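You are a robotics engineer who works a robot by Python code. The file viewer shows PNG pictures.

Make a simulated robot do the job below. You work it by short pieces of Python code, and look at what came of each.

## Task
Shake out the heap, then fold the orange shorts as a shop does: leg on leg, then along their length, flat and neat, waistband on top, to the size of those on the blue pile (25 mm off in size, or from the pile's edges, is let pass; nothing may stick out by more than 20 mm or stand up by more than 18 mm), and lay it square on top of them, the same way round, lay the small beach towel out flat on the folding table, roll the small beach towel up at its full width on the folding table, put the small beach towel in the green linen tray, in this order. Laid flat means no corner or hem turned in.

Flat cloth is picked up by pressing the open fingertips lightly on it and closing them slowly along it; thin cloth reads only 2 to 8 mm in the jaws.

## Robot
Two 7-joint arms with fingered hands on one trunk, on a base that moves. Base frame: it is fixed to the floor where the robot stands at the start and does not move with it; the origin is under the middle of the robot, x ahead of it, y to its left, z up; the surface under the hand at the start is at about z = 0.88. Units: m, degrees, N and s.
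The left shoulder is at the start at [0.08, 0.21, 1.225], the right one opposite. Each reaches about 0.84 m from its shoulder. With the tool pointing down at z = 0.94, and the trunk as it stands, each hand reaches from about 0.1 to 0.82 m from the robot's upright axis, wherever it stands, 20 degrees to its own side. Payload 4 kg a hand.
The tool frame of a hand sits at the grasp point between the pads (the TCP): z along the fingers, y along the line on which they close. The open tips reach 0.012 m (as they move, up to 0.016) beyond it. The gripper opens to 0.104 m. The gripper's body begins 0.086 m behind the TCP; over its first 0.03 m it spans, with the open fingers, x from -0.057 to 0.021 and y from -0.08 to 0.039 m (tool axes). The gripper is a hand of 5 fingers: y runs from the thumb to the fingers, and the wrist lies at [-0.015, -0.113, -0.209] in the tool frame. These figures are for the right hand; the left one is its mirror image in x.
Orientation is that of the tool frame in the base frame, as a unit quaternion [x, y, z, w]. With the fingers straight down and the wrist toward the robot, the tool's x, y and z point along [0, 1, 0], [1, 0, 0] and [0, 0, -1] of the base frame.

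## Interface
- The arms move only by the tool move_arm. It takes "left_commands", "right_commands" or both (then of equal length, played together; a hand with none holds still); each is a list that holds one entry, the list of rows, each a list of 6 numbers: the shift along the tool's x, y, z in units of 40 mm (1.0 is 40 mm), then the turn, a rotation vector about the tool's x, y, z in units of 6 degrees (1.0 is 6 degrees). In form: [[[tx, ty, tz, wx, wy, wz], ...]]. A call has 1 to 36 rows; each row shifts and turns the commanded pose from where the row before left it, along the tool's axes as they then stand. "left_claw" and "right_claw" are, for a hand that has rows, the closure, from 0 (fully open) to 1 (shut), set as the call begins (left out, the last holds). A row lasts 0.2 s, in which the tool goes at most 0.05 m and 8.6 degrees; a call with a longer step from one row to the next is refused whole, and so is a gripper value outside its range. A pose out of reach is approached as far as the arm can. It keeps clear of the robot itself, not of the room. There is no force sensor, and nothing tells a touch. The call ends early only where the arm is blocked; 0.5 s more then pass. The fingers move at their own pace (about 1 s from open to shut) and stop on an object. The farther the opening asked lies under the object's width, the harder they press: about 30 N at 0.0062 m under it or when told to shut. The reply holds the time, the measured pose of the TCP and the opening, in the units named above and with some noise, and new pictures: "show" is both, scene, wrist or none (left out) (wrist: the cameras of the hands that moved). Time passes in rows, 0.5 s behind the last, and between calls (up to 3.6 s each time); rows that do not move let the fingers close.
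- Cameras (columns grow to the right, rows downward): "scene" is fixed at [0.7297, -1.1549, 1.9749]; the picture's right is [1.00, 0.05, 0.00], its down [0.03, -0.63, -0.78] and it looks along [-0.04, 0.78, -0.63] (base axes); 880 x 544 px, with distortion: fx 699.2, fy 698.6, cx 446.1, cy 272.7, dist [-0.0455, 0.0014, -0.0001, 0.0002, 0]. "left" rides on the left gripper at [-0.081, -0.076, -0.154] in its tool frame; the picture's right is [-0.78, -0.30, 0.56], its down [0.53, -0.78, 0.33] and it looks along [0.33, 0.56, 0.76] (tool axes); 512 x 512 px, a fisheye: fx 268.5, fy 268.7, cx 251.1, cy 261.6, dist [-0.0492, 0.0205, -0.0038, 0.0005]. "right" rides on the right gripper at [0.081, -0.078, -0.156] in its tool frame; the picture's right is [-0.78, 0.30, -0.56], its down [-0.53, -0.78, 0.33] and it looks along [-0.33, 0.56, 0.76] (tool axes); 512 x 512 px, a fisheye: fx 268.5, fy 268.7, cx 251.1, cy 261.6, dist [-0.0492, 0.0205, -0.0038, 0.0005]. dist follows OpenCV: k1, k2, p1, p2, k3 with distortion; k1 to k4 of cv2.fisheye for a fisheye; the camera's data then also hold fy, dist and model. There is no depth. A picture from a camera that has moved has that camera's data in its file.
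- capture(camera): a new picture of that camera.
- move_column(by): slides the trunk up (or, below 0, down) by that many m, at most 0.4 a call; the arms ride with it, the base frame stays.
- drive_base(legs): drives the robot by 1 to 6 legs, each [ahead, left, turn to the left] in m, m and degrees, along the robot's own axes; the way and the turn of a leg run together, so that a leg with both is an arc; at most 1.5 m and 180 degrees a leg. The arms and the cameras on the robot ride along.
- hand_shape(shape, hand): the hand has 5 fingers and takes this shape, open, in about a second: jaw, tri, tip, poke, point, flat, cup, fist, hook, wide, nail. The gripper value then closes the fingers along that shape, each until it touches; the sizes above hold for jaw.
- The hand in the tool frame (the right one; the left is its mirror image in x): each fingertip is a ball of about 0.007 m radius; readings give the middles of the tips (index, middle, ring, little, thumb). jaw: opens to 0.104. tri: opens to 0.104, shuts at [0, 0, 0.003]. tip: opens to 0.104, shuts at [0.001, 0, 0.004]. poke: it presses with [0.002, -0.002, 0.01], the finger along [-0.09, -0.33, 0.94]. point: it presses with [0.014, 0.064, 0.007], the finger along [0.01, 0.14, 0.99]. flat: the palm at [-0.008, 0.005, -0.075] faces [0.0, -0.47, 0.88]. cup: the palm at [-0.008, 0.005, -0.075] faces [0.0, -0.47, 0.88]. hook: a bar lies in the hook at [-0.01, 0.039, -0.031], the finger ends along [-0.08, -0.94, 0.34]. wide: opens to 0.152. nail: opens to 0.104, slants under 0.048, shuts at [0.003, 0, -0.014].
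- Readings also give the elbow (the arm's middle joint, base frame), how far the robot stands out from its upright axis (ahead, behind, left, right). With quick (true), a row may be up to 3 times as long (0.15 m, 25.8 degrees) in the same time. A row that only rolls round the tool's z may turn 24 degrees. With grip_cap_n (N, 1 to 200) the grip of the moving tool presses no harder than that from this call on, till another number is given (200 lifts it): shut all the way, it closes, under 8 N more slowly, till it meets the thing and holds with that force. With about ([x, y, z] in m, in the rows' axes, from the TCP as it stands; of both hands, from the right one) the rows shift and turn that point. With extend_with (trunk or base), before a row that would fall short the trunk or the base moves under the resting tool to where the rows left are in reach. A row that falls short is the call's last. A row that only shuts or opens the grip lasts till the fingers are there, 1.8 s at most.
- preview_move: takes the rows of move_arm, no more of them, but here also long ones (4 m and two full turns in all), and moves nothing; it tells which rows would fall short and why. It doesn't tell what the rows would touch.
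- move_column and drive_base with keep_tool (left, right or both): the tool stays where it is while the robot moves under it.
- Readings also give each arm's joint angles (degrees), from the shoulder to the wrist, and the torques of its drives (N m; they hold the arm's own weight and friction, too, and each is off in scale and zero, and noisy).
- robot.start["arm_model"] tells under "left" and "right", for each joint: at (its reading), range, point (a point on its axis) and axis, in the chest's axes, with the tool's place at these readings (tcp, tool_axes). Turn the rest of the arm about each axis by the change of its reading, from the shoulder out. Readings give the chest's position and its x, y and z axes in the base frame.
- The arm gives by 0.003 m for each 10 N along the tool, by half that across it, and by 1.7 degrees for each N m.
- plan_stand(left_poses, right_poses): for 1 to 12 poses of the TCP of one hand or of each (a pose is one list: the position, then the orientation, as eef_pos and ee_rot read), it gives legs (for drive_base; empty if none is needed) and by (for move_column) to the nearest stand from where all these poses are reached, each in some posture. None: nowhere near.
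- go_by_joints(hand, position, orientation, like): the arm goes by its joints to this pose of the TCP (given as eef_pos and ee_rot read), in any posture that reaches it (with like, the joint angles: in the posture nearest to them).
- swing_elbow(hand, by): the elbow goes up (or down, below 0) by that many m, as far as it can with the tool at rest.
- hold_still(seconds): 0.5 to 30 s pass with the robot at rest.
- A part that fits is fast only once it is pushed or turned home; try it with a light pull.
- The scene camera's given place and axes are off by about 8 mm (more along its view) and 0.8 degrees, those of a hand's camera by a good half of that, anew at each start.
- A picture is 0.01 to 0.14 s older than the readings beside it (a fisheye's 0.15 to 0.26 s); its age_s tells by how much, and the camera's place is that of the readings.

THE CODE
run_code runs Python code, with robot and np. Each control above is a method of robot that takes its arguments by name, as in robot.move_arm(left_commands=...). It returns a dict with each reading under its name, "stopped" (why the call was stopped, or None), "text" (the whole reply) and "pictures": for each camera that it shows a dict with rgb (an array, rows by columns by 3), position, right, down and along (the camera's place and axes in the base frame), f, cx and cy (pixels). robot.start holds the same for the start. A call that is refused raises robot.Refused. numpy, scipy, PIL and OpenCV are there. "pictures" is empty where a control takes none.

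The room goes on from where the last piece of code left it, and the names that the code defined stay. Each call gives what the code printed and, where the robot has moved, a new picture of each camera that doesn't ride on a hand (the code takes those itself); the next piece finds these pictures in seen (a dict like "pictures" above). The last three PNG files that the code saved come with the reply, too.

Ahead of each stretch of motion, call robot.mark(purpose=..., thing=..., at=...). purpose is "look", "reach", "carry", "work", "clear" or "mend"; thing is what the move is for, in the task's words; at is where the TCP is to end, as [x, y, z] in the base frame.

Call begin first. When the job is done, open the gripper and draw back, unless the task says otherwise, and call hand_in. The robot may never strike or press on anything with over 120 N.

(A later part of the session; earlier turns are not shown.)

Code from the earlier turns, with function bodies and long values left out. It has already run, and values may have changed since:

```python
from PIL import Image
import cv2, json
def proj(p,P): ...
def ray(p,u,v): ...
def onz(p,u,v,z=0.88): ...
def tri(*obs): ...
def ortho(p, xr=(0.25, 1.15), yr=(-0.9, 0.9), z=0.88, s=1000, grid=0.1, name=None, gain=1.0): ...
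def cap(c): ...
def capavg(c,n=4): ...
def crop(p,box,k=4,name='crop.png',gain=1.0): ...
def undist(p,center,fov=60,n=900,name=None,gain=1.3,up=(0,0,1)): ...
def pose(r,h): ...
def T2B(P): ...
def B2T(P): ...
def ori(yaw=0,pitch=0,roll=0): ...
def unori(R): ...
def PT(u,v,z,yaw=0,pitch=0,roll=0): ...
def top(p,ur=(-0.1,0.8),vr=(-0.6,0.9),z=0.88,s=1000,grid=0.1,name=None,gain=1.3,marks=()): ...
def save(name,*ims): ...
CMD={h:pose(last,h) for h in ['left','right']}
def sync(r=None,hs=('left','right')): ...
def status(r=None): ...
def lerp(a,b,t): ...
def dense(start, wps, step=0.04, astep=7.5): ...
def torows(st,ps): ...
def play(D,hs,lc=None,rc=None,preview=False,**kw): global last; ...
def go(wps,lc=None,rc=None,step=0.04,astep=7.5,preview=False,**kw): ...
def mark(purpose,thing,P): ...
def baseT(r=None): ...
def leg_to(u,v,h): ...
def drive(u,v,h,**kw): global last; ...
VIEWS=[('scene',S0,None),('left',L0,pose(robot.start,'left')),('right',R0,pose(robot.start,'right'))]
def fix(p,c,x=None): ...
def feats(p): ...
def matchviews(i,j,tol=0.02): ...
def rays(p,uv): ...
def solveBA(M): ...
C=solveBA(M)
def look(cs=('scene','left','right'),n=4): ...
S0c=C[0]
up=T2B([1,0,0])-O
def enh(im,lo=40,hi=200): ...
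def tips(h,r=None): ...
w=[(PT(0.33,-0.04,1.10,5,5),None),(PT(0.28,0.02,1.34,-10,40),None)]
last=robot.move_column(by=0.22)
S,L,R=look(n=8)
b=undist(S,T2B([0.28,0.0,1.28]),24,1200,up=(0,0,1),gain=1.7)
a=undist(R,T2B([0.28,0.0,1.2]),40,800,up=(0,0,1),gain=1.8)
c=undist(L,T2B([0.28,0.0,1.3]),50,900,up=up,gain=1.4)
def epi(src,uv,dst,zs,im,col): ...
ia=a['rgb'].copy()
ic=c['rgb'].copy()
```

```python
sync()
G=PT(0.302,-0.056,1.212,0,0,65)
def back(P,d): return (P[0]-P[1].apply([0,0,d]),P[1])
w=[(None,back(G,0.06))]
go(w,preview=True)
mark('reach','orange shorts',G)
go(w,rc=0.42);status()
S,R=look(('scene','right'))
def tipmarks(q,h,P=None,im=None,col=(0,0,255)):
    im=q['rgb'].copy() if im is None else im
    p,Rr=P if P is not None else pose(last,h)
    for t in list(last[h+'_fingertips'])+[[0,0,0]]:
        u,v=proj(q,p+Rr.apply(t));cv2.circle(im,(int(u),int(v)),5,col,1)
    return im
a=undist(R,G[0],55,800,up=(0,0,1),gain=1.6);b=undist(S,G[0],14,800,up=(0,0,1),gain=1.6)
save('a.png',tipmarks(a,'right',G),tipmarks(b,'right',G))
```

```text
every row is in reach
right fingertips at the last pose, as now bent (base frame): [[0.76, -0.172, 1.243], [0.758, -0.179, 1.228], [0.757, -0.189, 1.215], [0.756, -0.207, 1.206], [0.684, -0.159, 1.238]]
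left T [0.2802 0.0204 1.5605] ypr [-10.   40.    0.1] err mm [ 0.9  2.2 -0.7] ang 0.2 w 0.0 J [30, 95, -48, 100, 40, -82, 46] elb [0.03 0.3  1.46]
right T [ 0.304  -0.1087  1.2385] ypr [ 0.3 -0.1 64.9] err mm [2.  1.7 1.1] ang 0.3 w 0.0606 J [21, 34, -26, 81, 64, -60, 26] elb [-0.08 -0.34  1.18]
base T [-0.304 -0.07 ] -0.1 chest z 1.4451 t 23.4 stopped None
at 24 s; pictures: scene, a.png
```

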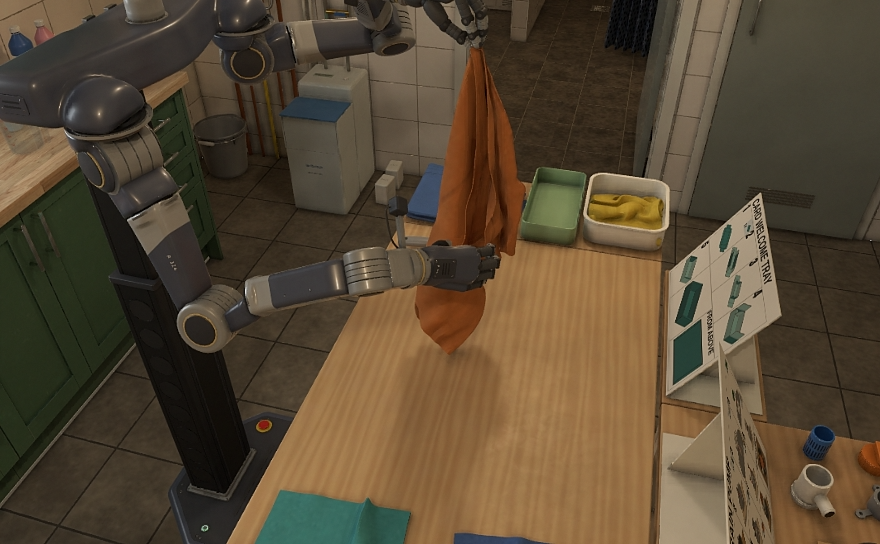

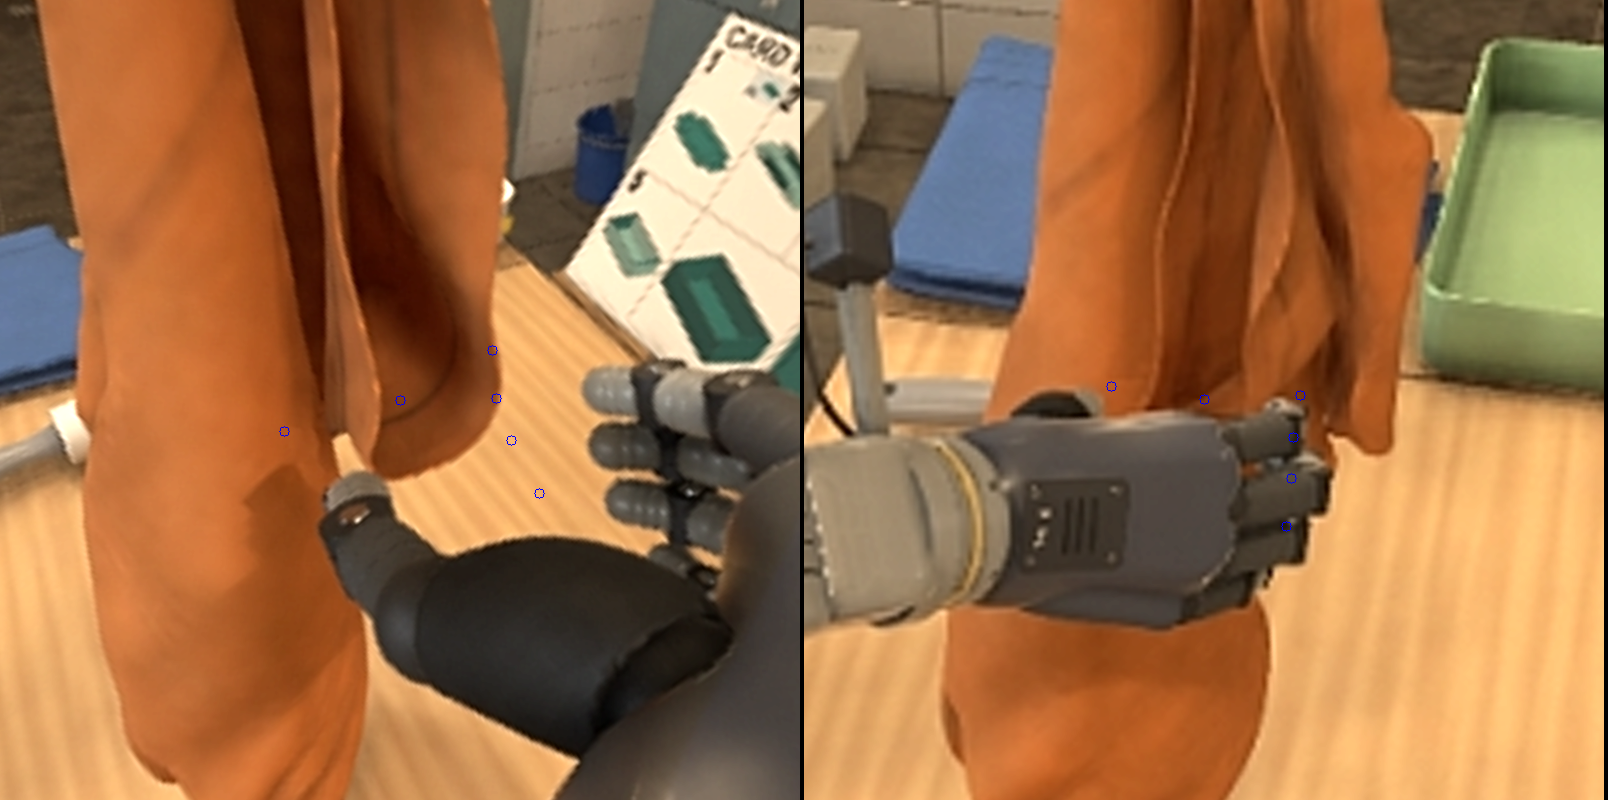

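```python
Sprev=fix(VIEWS[-5][1],'scene')
bb=undist(Sprev,T2B([0.28,0.0,1.28]),24,1200,up=(0,0,1))
for s_,a_ in [((565,815),(378,440)),((610,838),(445,463)),((653,800),(498,385))]:
    X,e=tri((bb,*s_),(a,*a_));print(B2T(X).round(4),np.round(e,4))
G=PT(0.302,-0.058,1.211,0,0,65)
go([(None,G)],step=0.025)
S,R=look(('scene','right'))
a1=undist(R,G[0],55,800,up=(0,0,1),gain=1.6)
save('a.png',a1['rgb']);status()
```

```text
[ 0.2832 -0.081   1.2199] [0.0033 0.0033]
[ 0.3033 -0.0855  1.2101] [0.0001 0.0001]
[ 0.322  -0.0816  1.2314] [0.0001 0.0001]
left T [0.2802 0.0208 1.5605] ypr [-10.   40.    0.1] err mm [ 1.   2.7 -0.7] ang 0.2 w 0.0 J [30, 95, -48, 100, 40, -82, 46] elb [0.03 0.3  1.46]
right T [ 0.302  -0.0569  1.2129] ypr [ 0.3 -0.1 64.9] err mm [0.  1.1 1.9] ang 0.3 w 0.0606 J [15, 32, -28, 79, 61, -52, 27] elb [-0.08 -0.33  1.18]
base T [-0.304 -0.07 ] -0.1 chest z 1.4451 t 25.3 stopped None
at 26 s; pictures: scene, a.png
```

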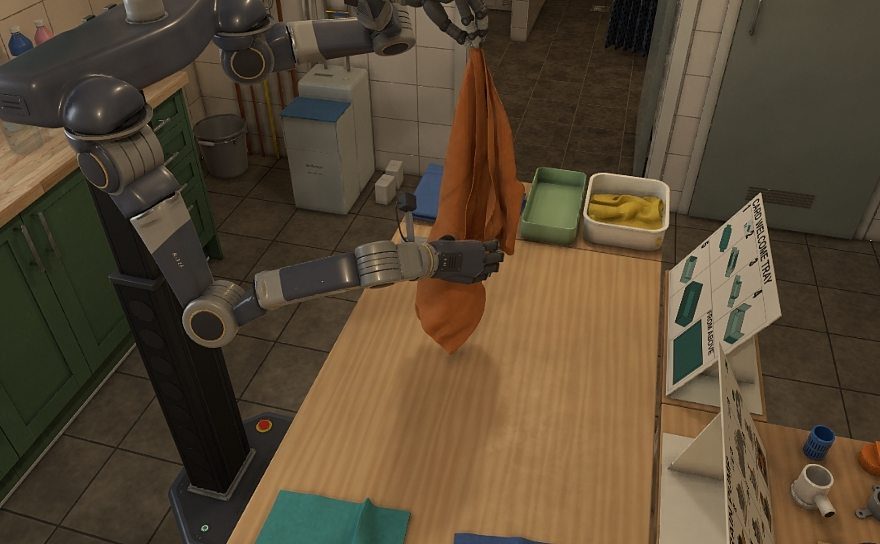

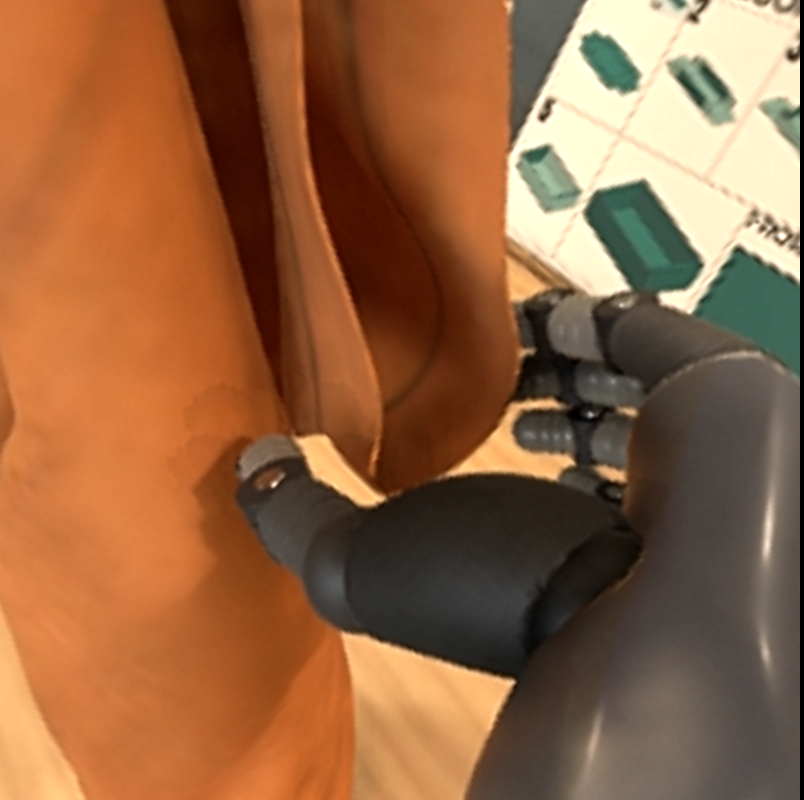

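```python
X,e=tri((a1,320,432),(c,543,548),(a,338,432));print(B2T(X).round(4),np.round(e,4))
G=PT(0.302,-0.064,1.224,0,0,65)
go([(None,G)],step=0.025)
go([(None,G),(None,G)],rc=1.0)
S,R=look(('scene','right'))
a1=undist(R,G[0],55,800,up=(0,0,1),gain=1.6)
save('a.png',a1['rgb']);status()
```

```text
[ 0.2877 -0.0346  1.1843] [0.0018 0.0012 0.0006]
left T [0.28   0.0203 1.5606] ypr [-10.   40.    0.1] err mm [ 0.8  2.2 -0.6] ang 0.2 w 0.0 J [30, 95, -48, 100, 40, -82, 46] elb [0.03 0.3  1.46]
right T [ 0.3017 -0.0632  1.2262] ypr [ 0.3 -0.1 64.9] err mm [-0.3  0.8  2.2] ang 0.3 w 0.0153 J [15, 33, -27, 81, 60, -54, 29] elb [-0.08 -0.33  1.18]
base T [-0.304 -0.07 ] -0.1 chest z 1.4451 t 28.1 stopped None
at 29 s; pictures: scene, a.png
```

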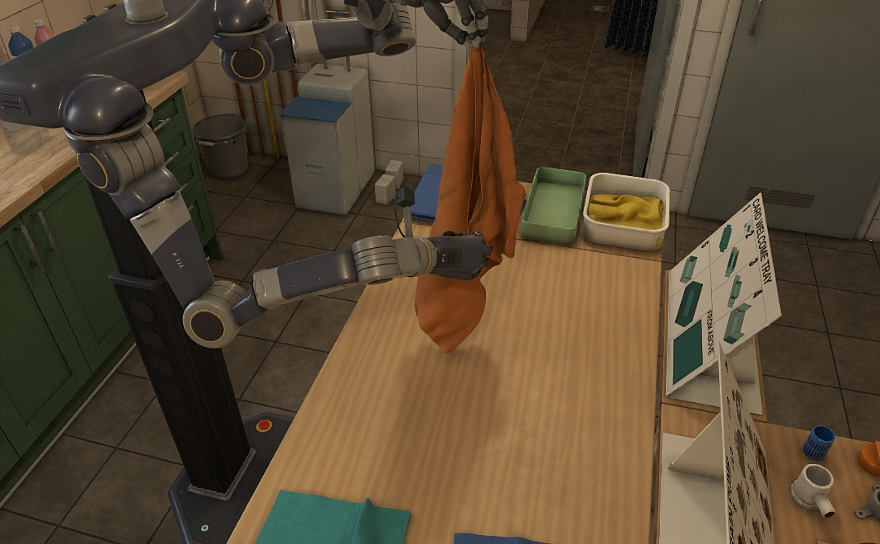

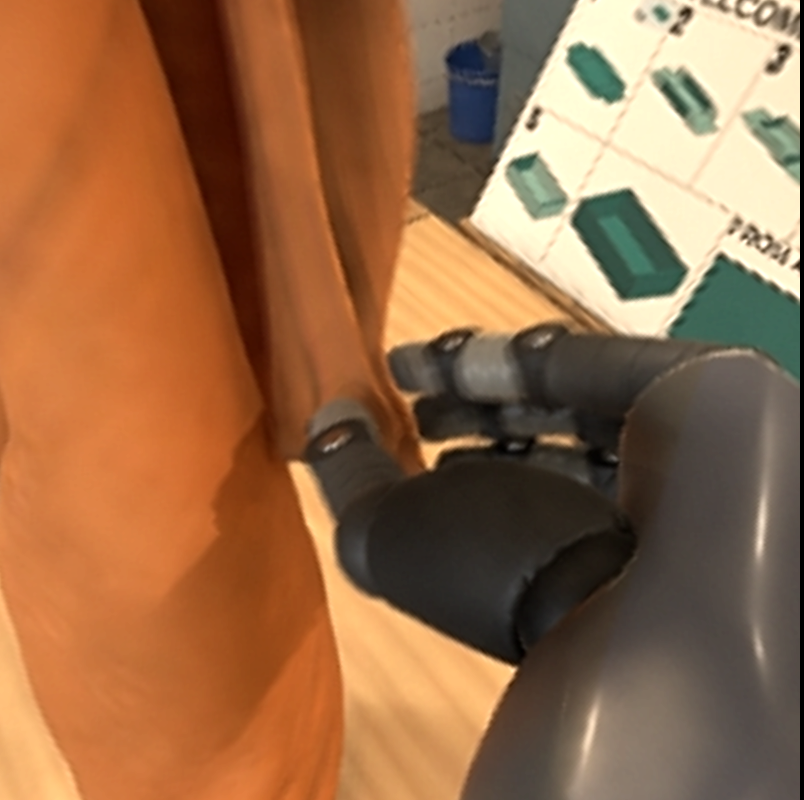

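```python
r=robot.capture(camera='right');print(r.get('right_gripper_width'))
pl=PT(0.28,0.125,1.48,-5,35);pr=PT(0.28,-0.215,1.48,5,35)
w=[(PT(0.28,0.07,1.53,-8,38),PT(0.29,-0.15,1.33,0,15,35)),(pl,pr)]
go(w,preview=True)
mark('work','orange shorts',pr)
go(w,step=0.035);status()
```

```text
None
every row is in reach
left fingertips at the last pose, as now bent (base frame): [[0.753, 0.056, 1.477], [0.757, 0.072, 1.476], [0.759, 0.089, 1.478], [0.758, 0.106, 1.49], [0.746, 0.065, 1.47]]
right fingertips at the last pose, as now bent (base frame): [[0.683, -0.263, 1.48], [0.68, -0.279, 1.479], [0.676, -0.295, 1.481], [0.668, -0.31, 1.493], [0.672, -0.267, 1.474]]
left T [0.2807 0.1253 1.4775] ypr [-5.3 35.1 -0.2] err mm [ 0.7  0.3 -2.5] ang 0.5 w 0.0 J [46, 81, -48, 108, 42, -78, 38] elb [-0.03  0.37  1.39]
right T [ 0.2799 -0.2115  1.482 ] ypr [ 5.5 35.  -0.3] err mm [-0.1  3.5  2. ] ang 0.4 w 0.0001 J [25, 73, -36, 108, 25, -92, 31] elb [ 0.03 -0.41  1.34]
base T [-0.304 -0.07 ] -0.1 chest z 1.447 t 33.0 stopped None
at 33 s; pictures: scene
```

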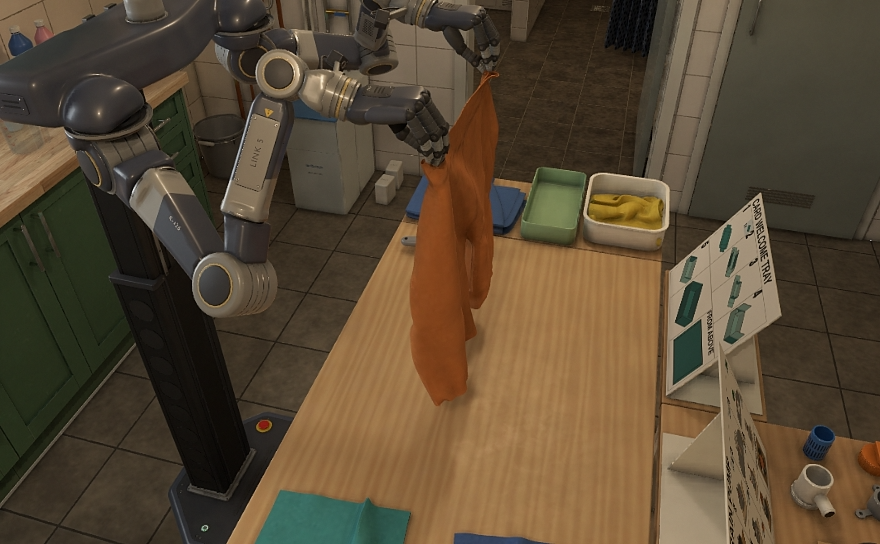

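```python
S,L,R=look()
b=undist(S,T2B([0.28,-0.05,1.22]),32,900,up=(0,0,1),gain=1.5)
save('a.png',b['rgb']);save('b.png',crop(L,(0,0,512,512),2,None)[100:,100:],crop(R,(0,0,512,512),2,None,1.3)[100:,:900])
```

```text
at 37 s; pictures: a.png, b.png
```

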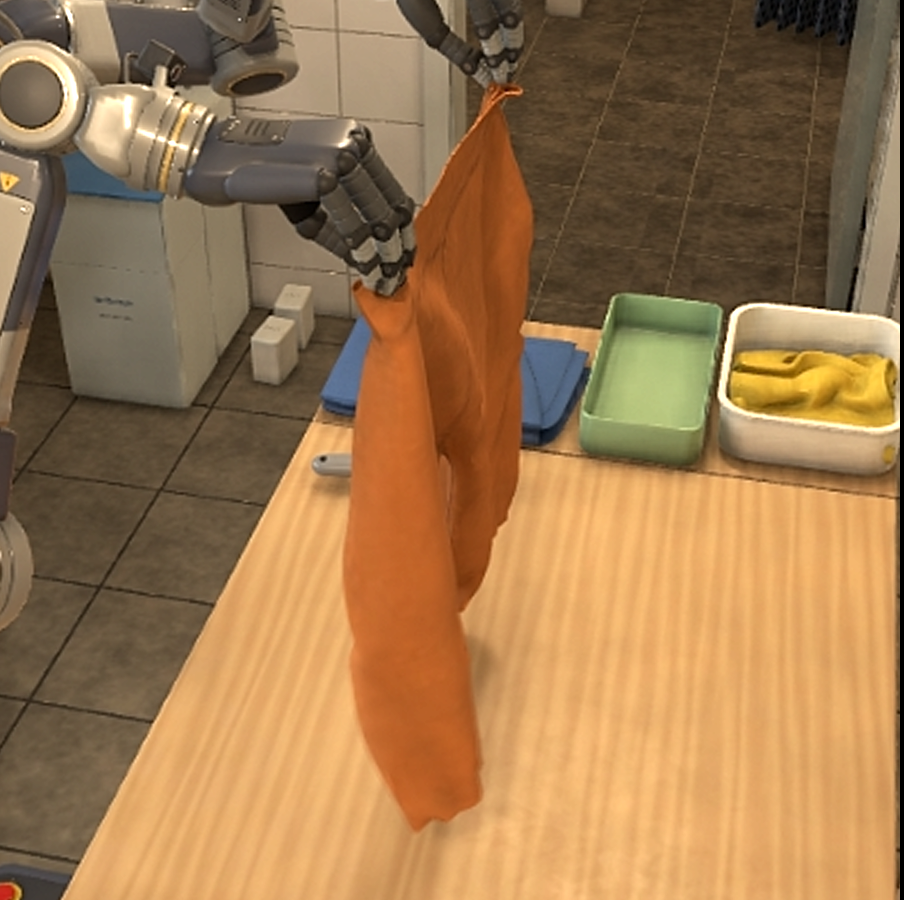

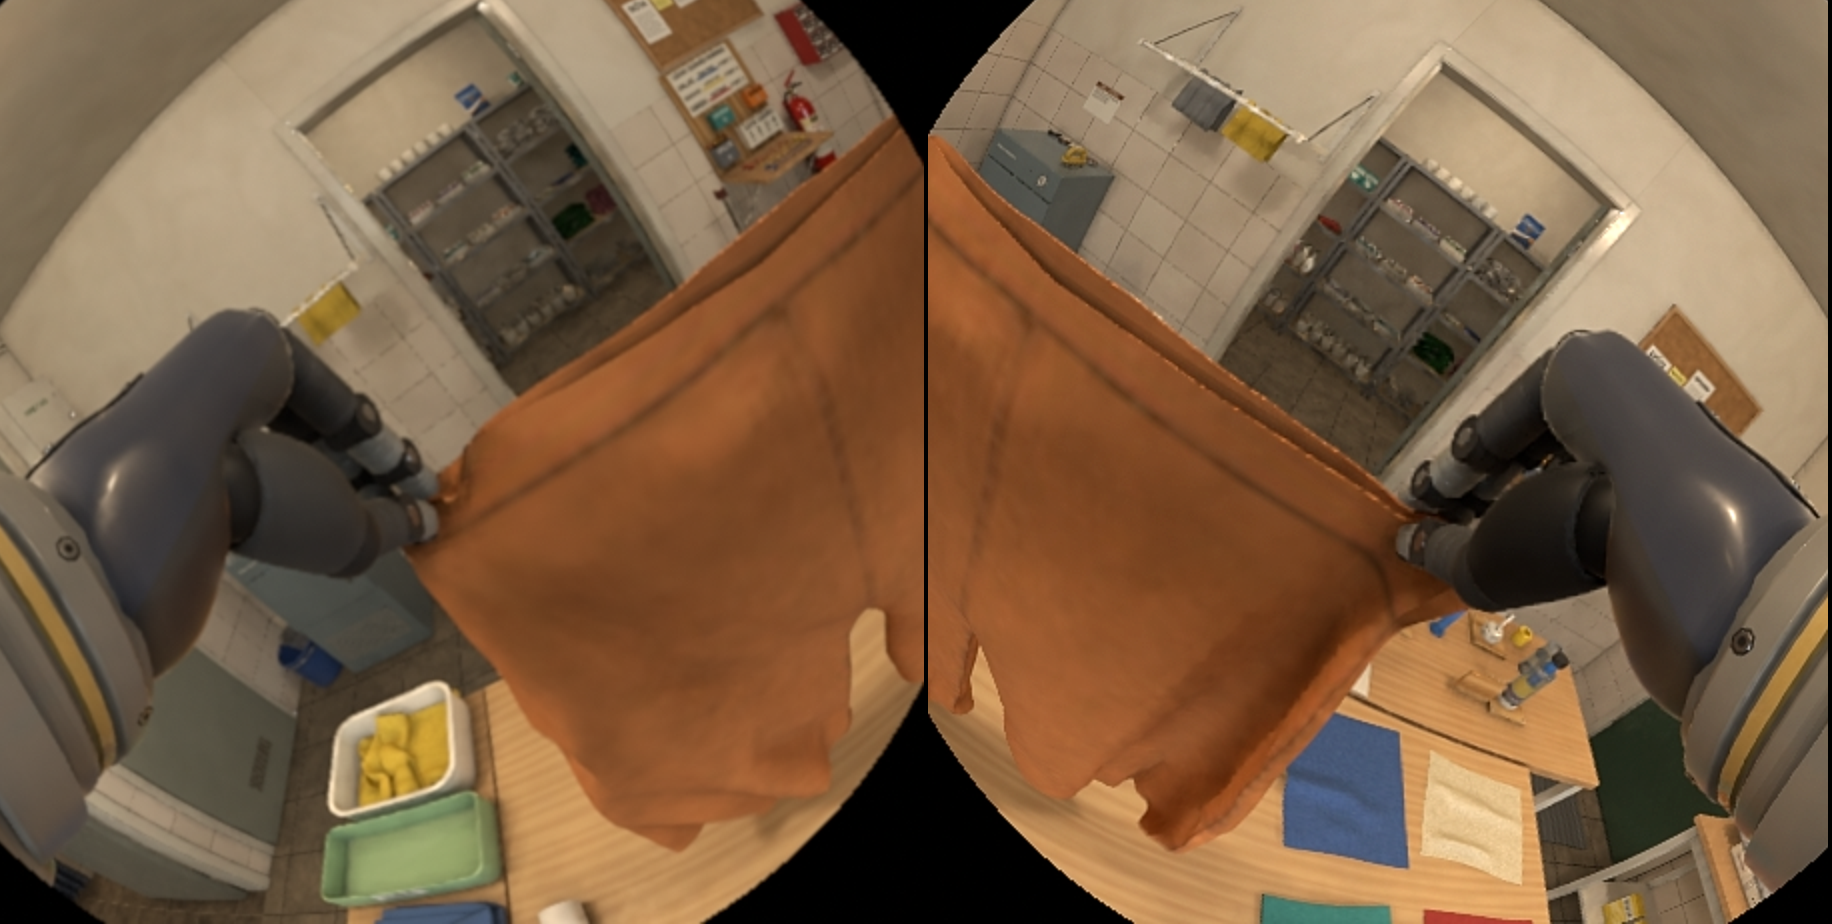

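```python
def front(p,u0,vr=(-0.4,0.3),zr=(0.88,1.52),s=1200,gain=1.5):
    V,Zz=np.meshgrid(np.arange(vr[1],vr[0],-1/s),np.arange(zr[1],zr[0],-1/s))
    uv=proj(p,T2B(np.stack([np.full_like(V,u0),V,Zz],-1))).astype(np.float32)
    im=np.clip(cv2.remap(p['rgb'],uv[...,0],uv[...,1],cv2.INTER_CUBIC)*gain,0,255).astype(np.uint8)
    for z in np.arange(np.ceil(zr[0]*10)/10,zr[1],0.1): cv2.putText(im,f'-{z:.1f}',(0,int((zr[1]-z)*s)+4),0,0.45,(255,255,255),1)
    for v in np.arange(np.ceil(vr[0]*10)/10,vr[1],0.1): cv2.putText(im,f'|{v:.1f}',(int((vr[1]-v)*s),12),0,0.45,(255,255,255),1)
    return im
save('a.png',front(L,0.29),front(R,0.29,gain=1.7))
save('b.png',undist(L,T2B([0.28,0.08,1.05]),45,800,up=up,gain=1.6)['rgb'],undist(R,T2B([0.28,-0.17,1.05]),45,800,up=up,gain=1.8)['rgb'])
```

```text
at 37 s; pictures: a.png, b.png
```

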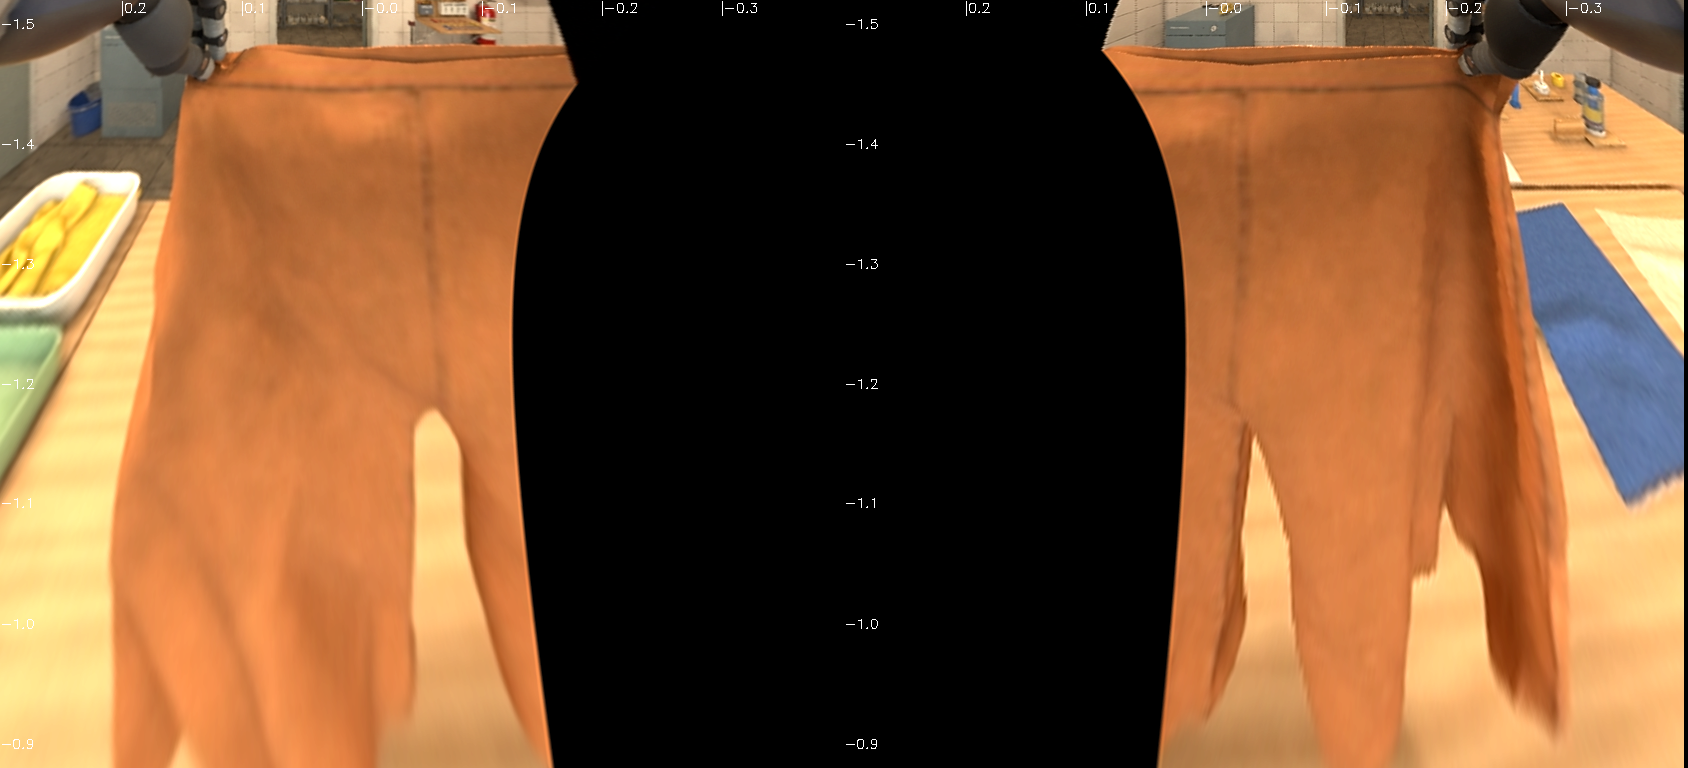

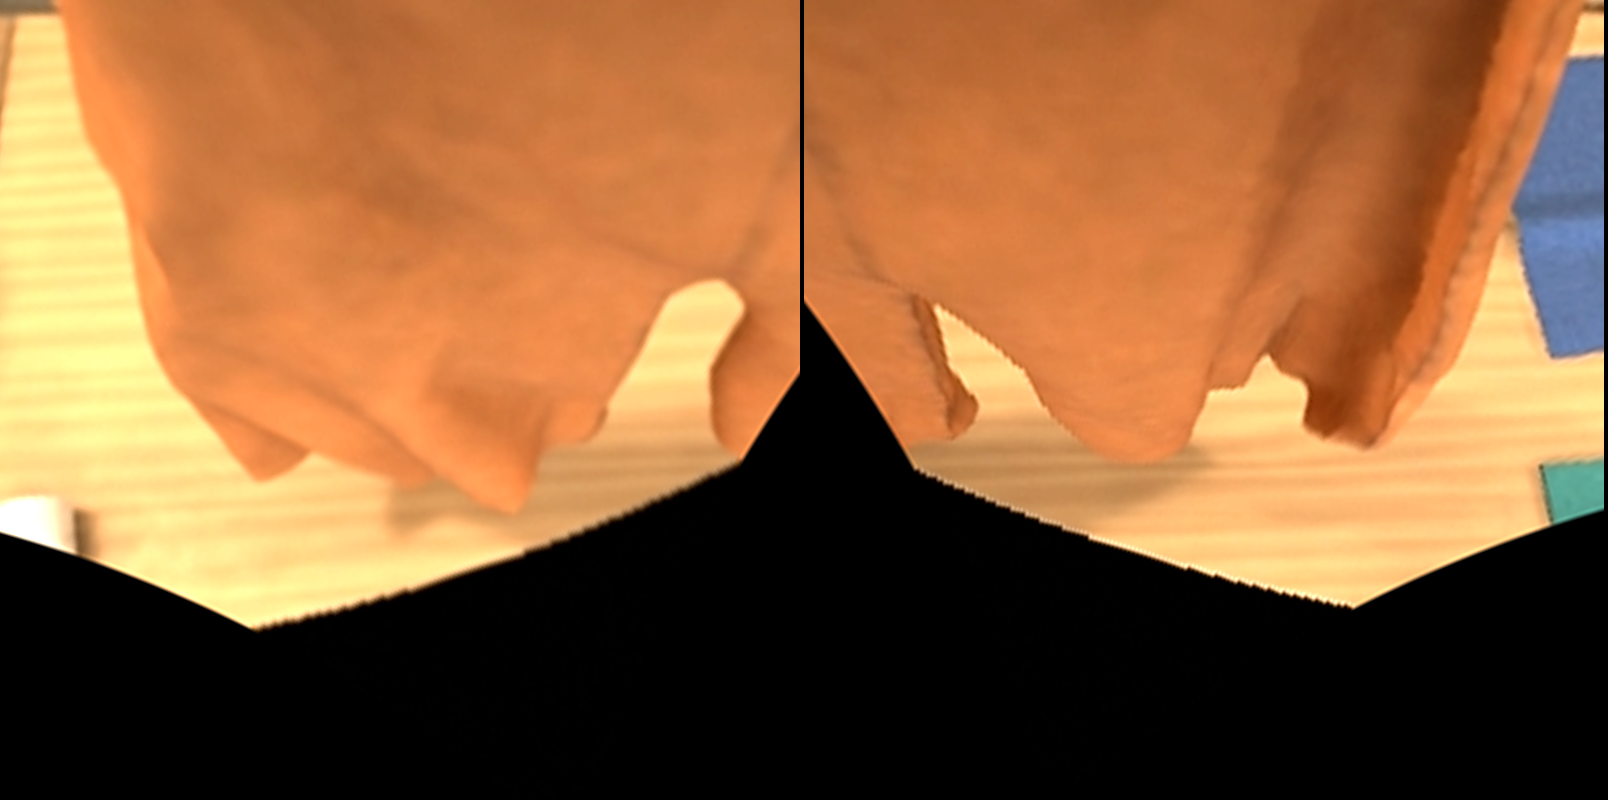

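```python
def both(u,z,p,vl=0.127,vr=-0.218,yw=5): return (PT(u,vl,z,-yw,p),PT(u,vr,z,yw,p))
def seq(ws): return {'left':[w[0] for w in ws],'right':[w[1] for w in ws]}
lo=both(0.26,1.47,30);hi=both(0.33,1.57,48)
ws=[hi,hi,lo,lo,hi,hi,lo,lo,both(0.27,1.475,33)]
play(seq(ws),['left','right'],preview=True)
mark('work','orange shorts',ws[-1][1])
play(seq(ws),['left','right'],quick=True,show='scene');status()
Image.fromarray(last['pictures']['scene']['rgb']).save('a.png')
```

```text
every row is in reach
left fingertips at the last pose, as now bent (base frame): [[0.744, 0.06, 1.472], [0.747, 0.076, 1.471], [0.75, 0.093, 1.473], [0.749, 0.11, 1.485], [0.736, 0.068, 1.465]]
right fingertips at the last pose, as now bent (base frame): [[0.674, -0.263, 1.475], [0.67, -0.279, 1.474], [0.665, -0.296, 1.476], [0.658, -0.311, 1.488], [0.662, -0.268, 1.469]]
left T [0.2725 0.127  1.4736] ypr [-5.2 33.3 -0.3] err mm [ 2.5 -0.  -1.4] ang 0.5 w 0.0 J [47, 81, -48, 109, 44, -80, 38] elb [-0.03  0.36  1.39]
right T [ 0.2673 -0.2148  1.4761] ypr [ 5.3 32.9 -0. ] err mm [-2.7  3.2  1.1] ang 0.3 w 0.0001 J [26, 73, -36, 109, 27, -95, 31] elb [ 0.02 -0.42  1.34]
base T [-0.304 -0.07 ] -0.1 chest z 1.4466 t 42.5 stopped None
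at 42 s; pictures: scene, a.png
```

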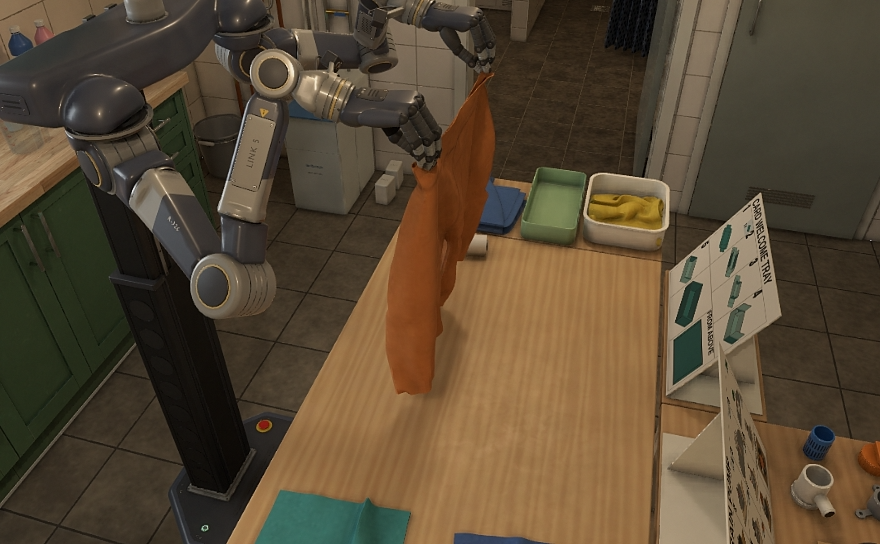

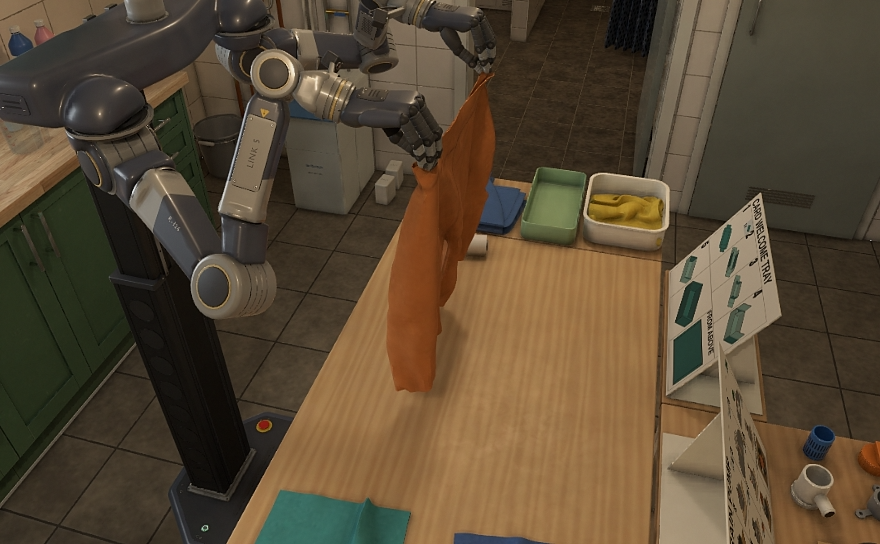

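```python
S,L,R=look()
save('a.png',front(L,0.28),front(R,0.28,gain=1.7))
path=[(0.33,1.48,38),(0.41,1.48,42),(0.48,1.47,45),(0.50,1.43,45),(0.49,1.37,45),(0.45,1.30,45),(0.40,1.235,44),(0.35,1.17,43),(0.30,1.11,42),(0.25,1.055,41),(0.20,1.005,40),(0.155,0.965,39),(0.115,0.935,38),(0.08,0.915,37),(0.055,0.905,36)]
ws=[both(*p) for p in path]
play(seq(ws),['left','right'],preview=True);
```

```text
every row is in reach
left fingertips at the last pose, as now bent (base frame): [[0.539, 0.103, 0.902], [0.538, 0.121, 0.899], [0.542, 0.138, 0.902], [0.541, 0.155, 0.914], [0.53, 0.111, 0.897]]
right fingertips at the last pose, as now bent (base frame): [[0.463, -0.217, 0.905], [0.46, -0.233, 0.904], [0.455, -0.25, 0.906], [0.447, -0.265, 0.918], [0.453, -0.223, 0.9]]
at 47 s; pictures: scene, a.png
```

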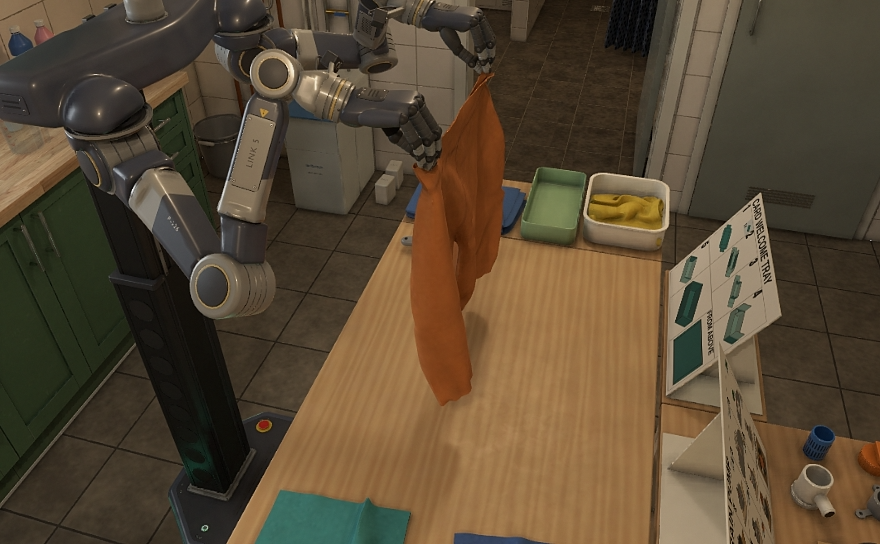

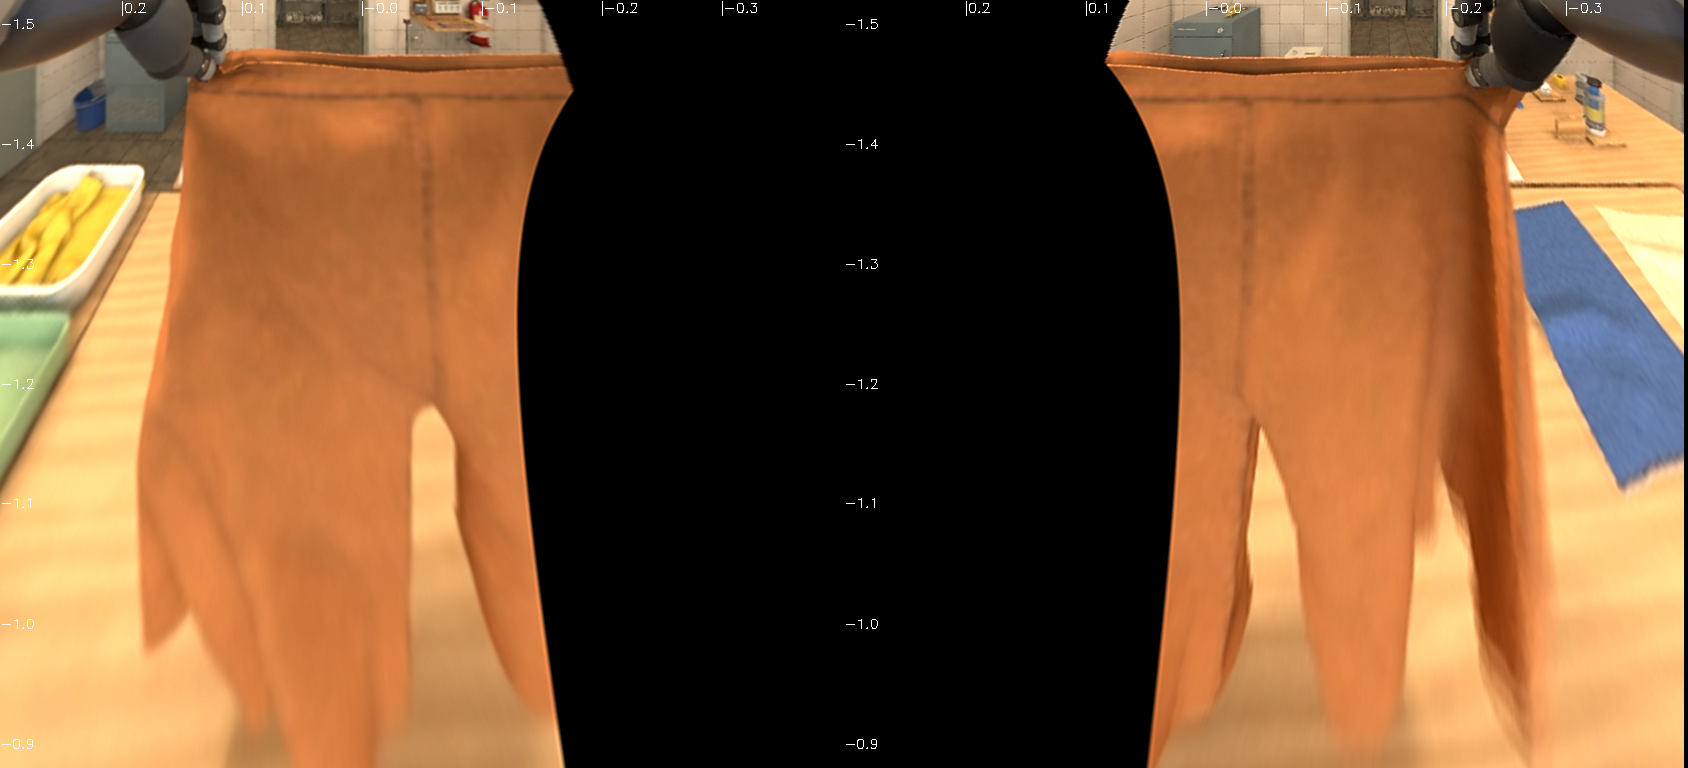

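```python
path=[(0.32,1.48,37),(0.39,1.48,41),(0.45,1.47,44),(0.47,1.43,45),(0.465,1.37,45),(0.43,1.31,45),(0.385,1.25,44),(0.335,1.19,43),(0.285,1.13,42),(0.235,1.075,41),(0.19,1.025,40),(0.145,0.98,39),(0.105,0.945,38),(0.072,0.92,37),(0.05,0.907,36),(0.04,0.902,36)]
ws=[both(*p) for p in path]
mark('work','orange shorts',ws[-1][1])
play(seq(ws),['left','right'],quick=True);status()
S,L,R=look()
top(S,(-0.05,0.7),(-0.5,0.4),0.886,1300,name='a.png')
save('b.png',crop(L,(0,0,512,512),2,None)[100:,100:],crop(R,(0,0,512,512),2,None,1.3)[100:,:900])
```

```text
left T [0.0414 0.1262 0.9008] ypr [-5.3 36.4 -0.3] err mm [ 1.4 -0.8 -1.2] ang 0.6 w 0.0 J [-42, -35, 10, 76, 46, 36, -25] elb [-0.36  0.26  1.21]
right T [ 0.0394 -0.2179  0.9046] ypr [ 5.4 36.3 -0.2] err mm [-0.6  0.1  2.6] ang 0.5 w 0.0001 J [-22, -32, -2, 78, 36, 32, -27] elb [-0.38 -0.35  1.2 ]
base T [-0.304 -0.07 ] -0.1 chest z 1.4442 t 52.4 stopped None
at 52 s; pictures: scene, a.png, b.png
```

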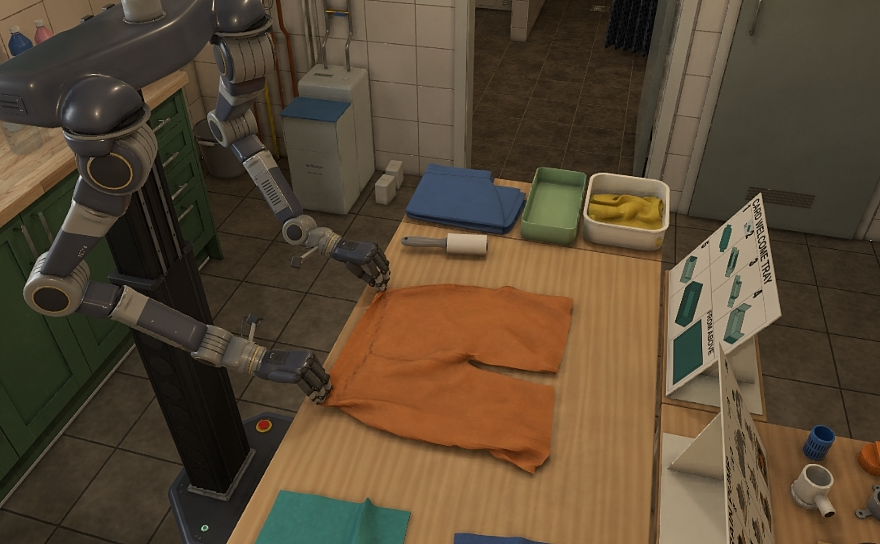

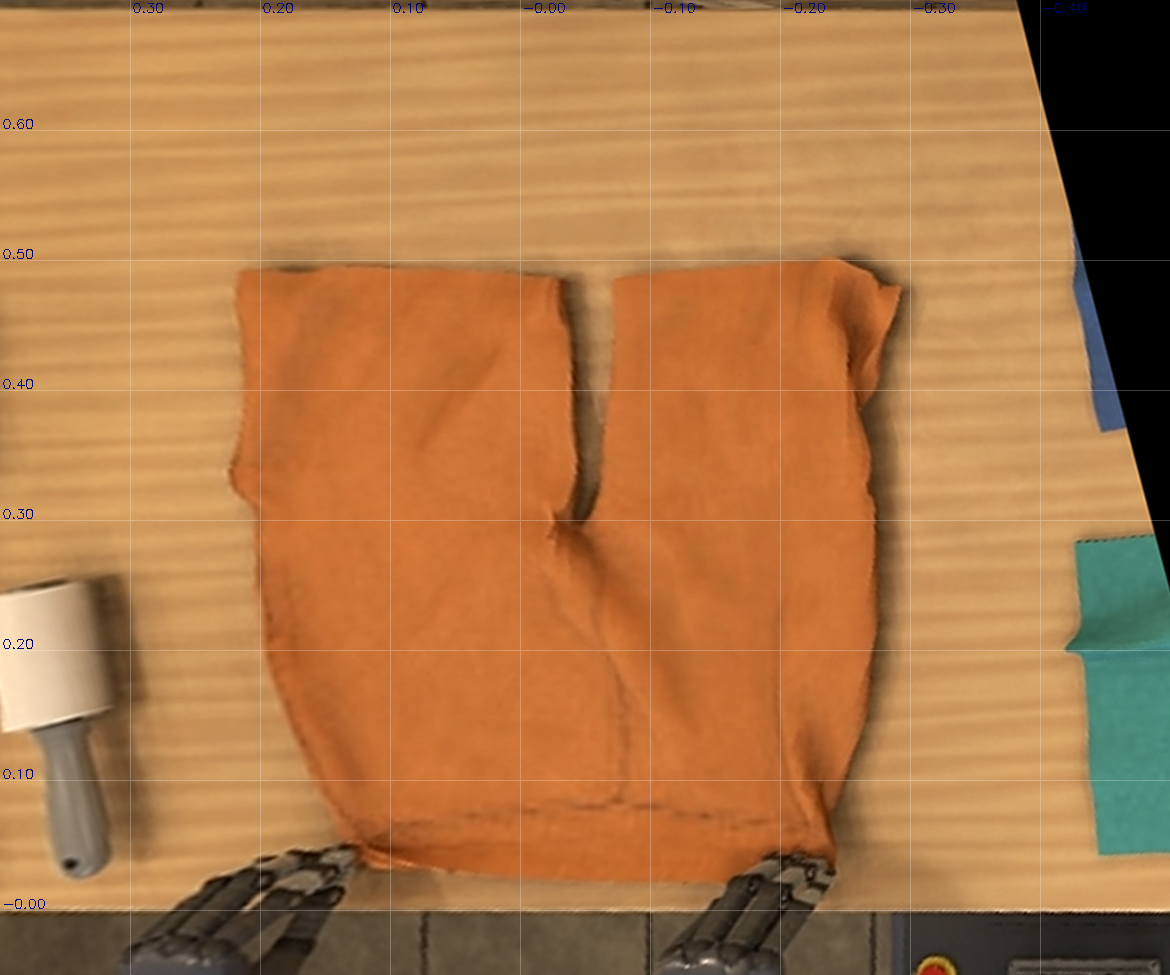

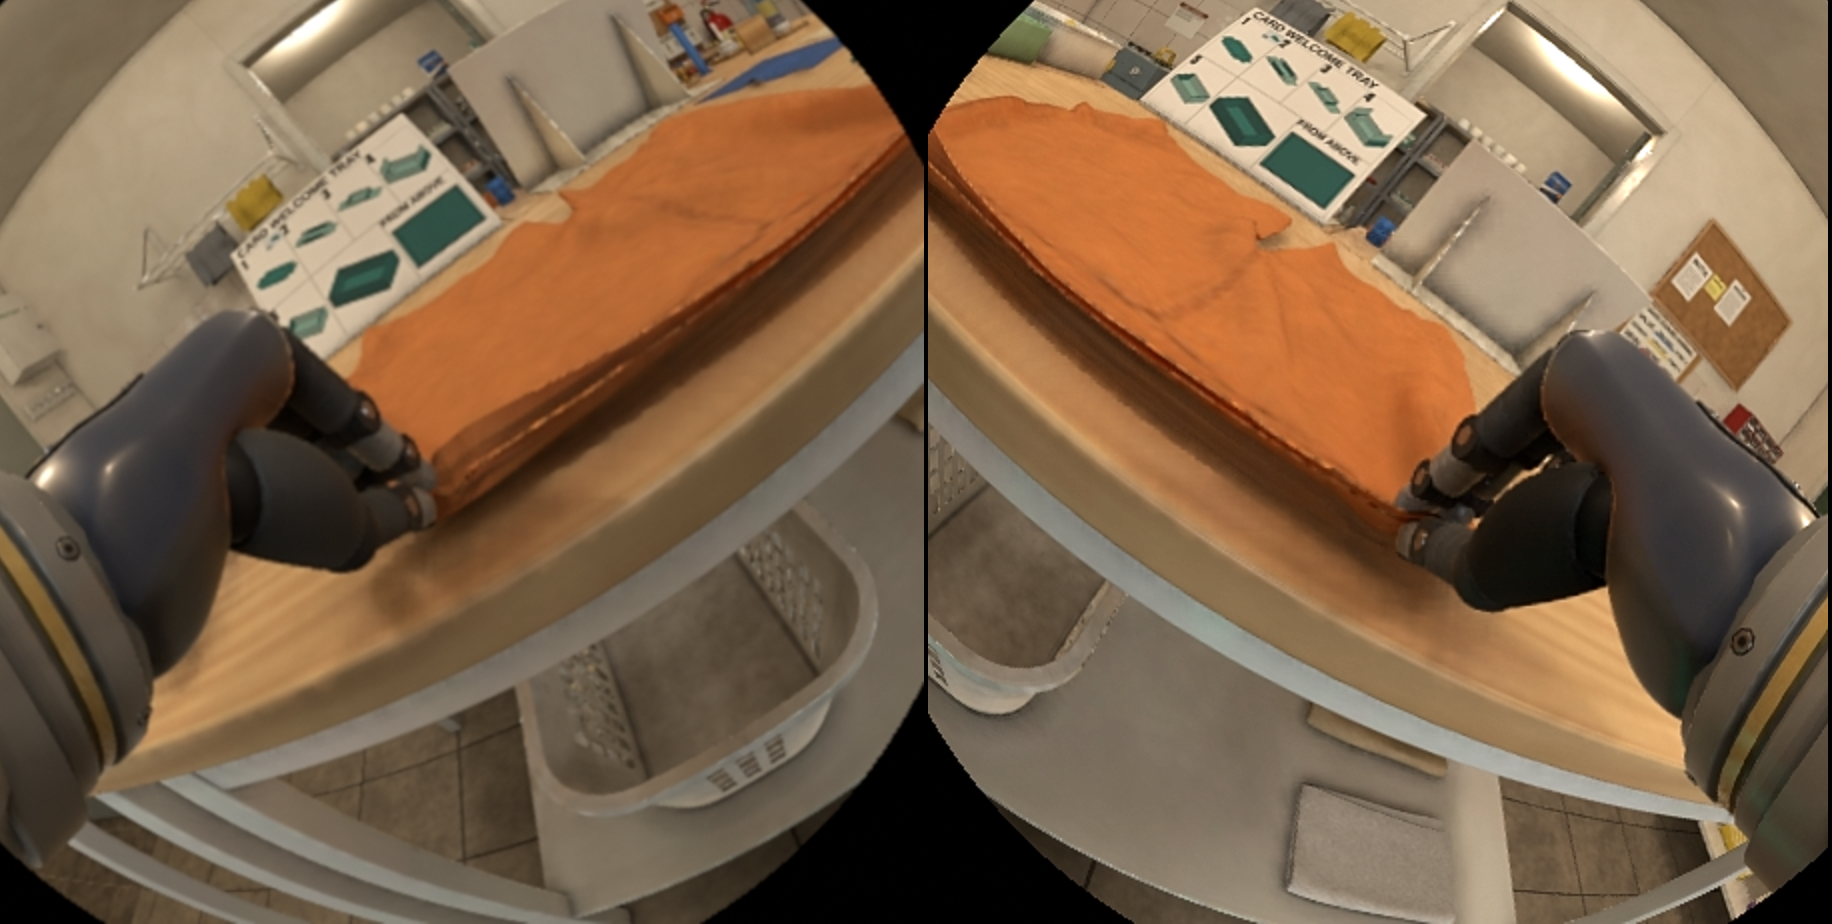

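```python
S,L,R=look(n=8)
crop(S,(300,270,600,490),6,'a.png',1.5)
# shelf front edge, from both hand cameras
for z in [0.15,0.2,0.25,0.3,0.35]:
    print(z,[B2T(onz(L,(x+100)/2,(y+100)/2,z)).round(3)[:2].tolist() for x,y in [(575,915),(790,830)]],[B2T(onz(R,(x-928)/2,(y+100)/2,z)).round(3)[:2].tolist() for x,y in [(1050,825),(1260,915)]])
save('b.png',top(S0c,(-0.05,0.35),(0.38,0.8),0.915,2000,0.05,gain=1.6),top(C[1],(-0.05,0.35),(0.38,0.8),0.915,2000,0.05))
```

```text
0.15 [[0.046, 0.396], [0.035, 0.062]] [[0.056, -0.163], [0.058, -0.498]]
0.2 [[0.035, 0.376], [0.025, 0.062]] [[0.045, -0.162], [0.047, -0.477]]
0.25 [[0.025, 0.356], [0.015, 0.062]] [[0.034, -0.161], [0.036, -0.457]]
0.3 [[0.014, 0.335], [0.005, 0.062]] [[0.023, -0.161], [0.025, -0.436]]
0.35 [[0.003, 0.315], [-0.005, 0.062]] [[0.012, -0.16], [0.013, -0.415]]
at 52 s; pictures: a.png, b.png
```

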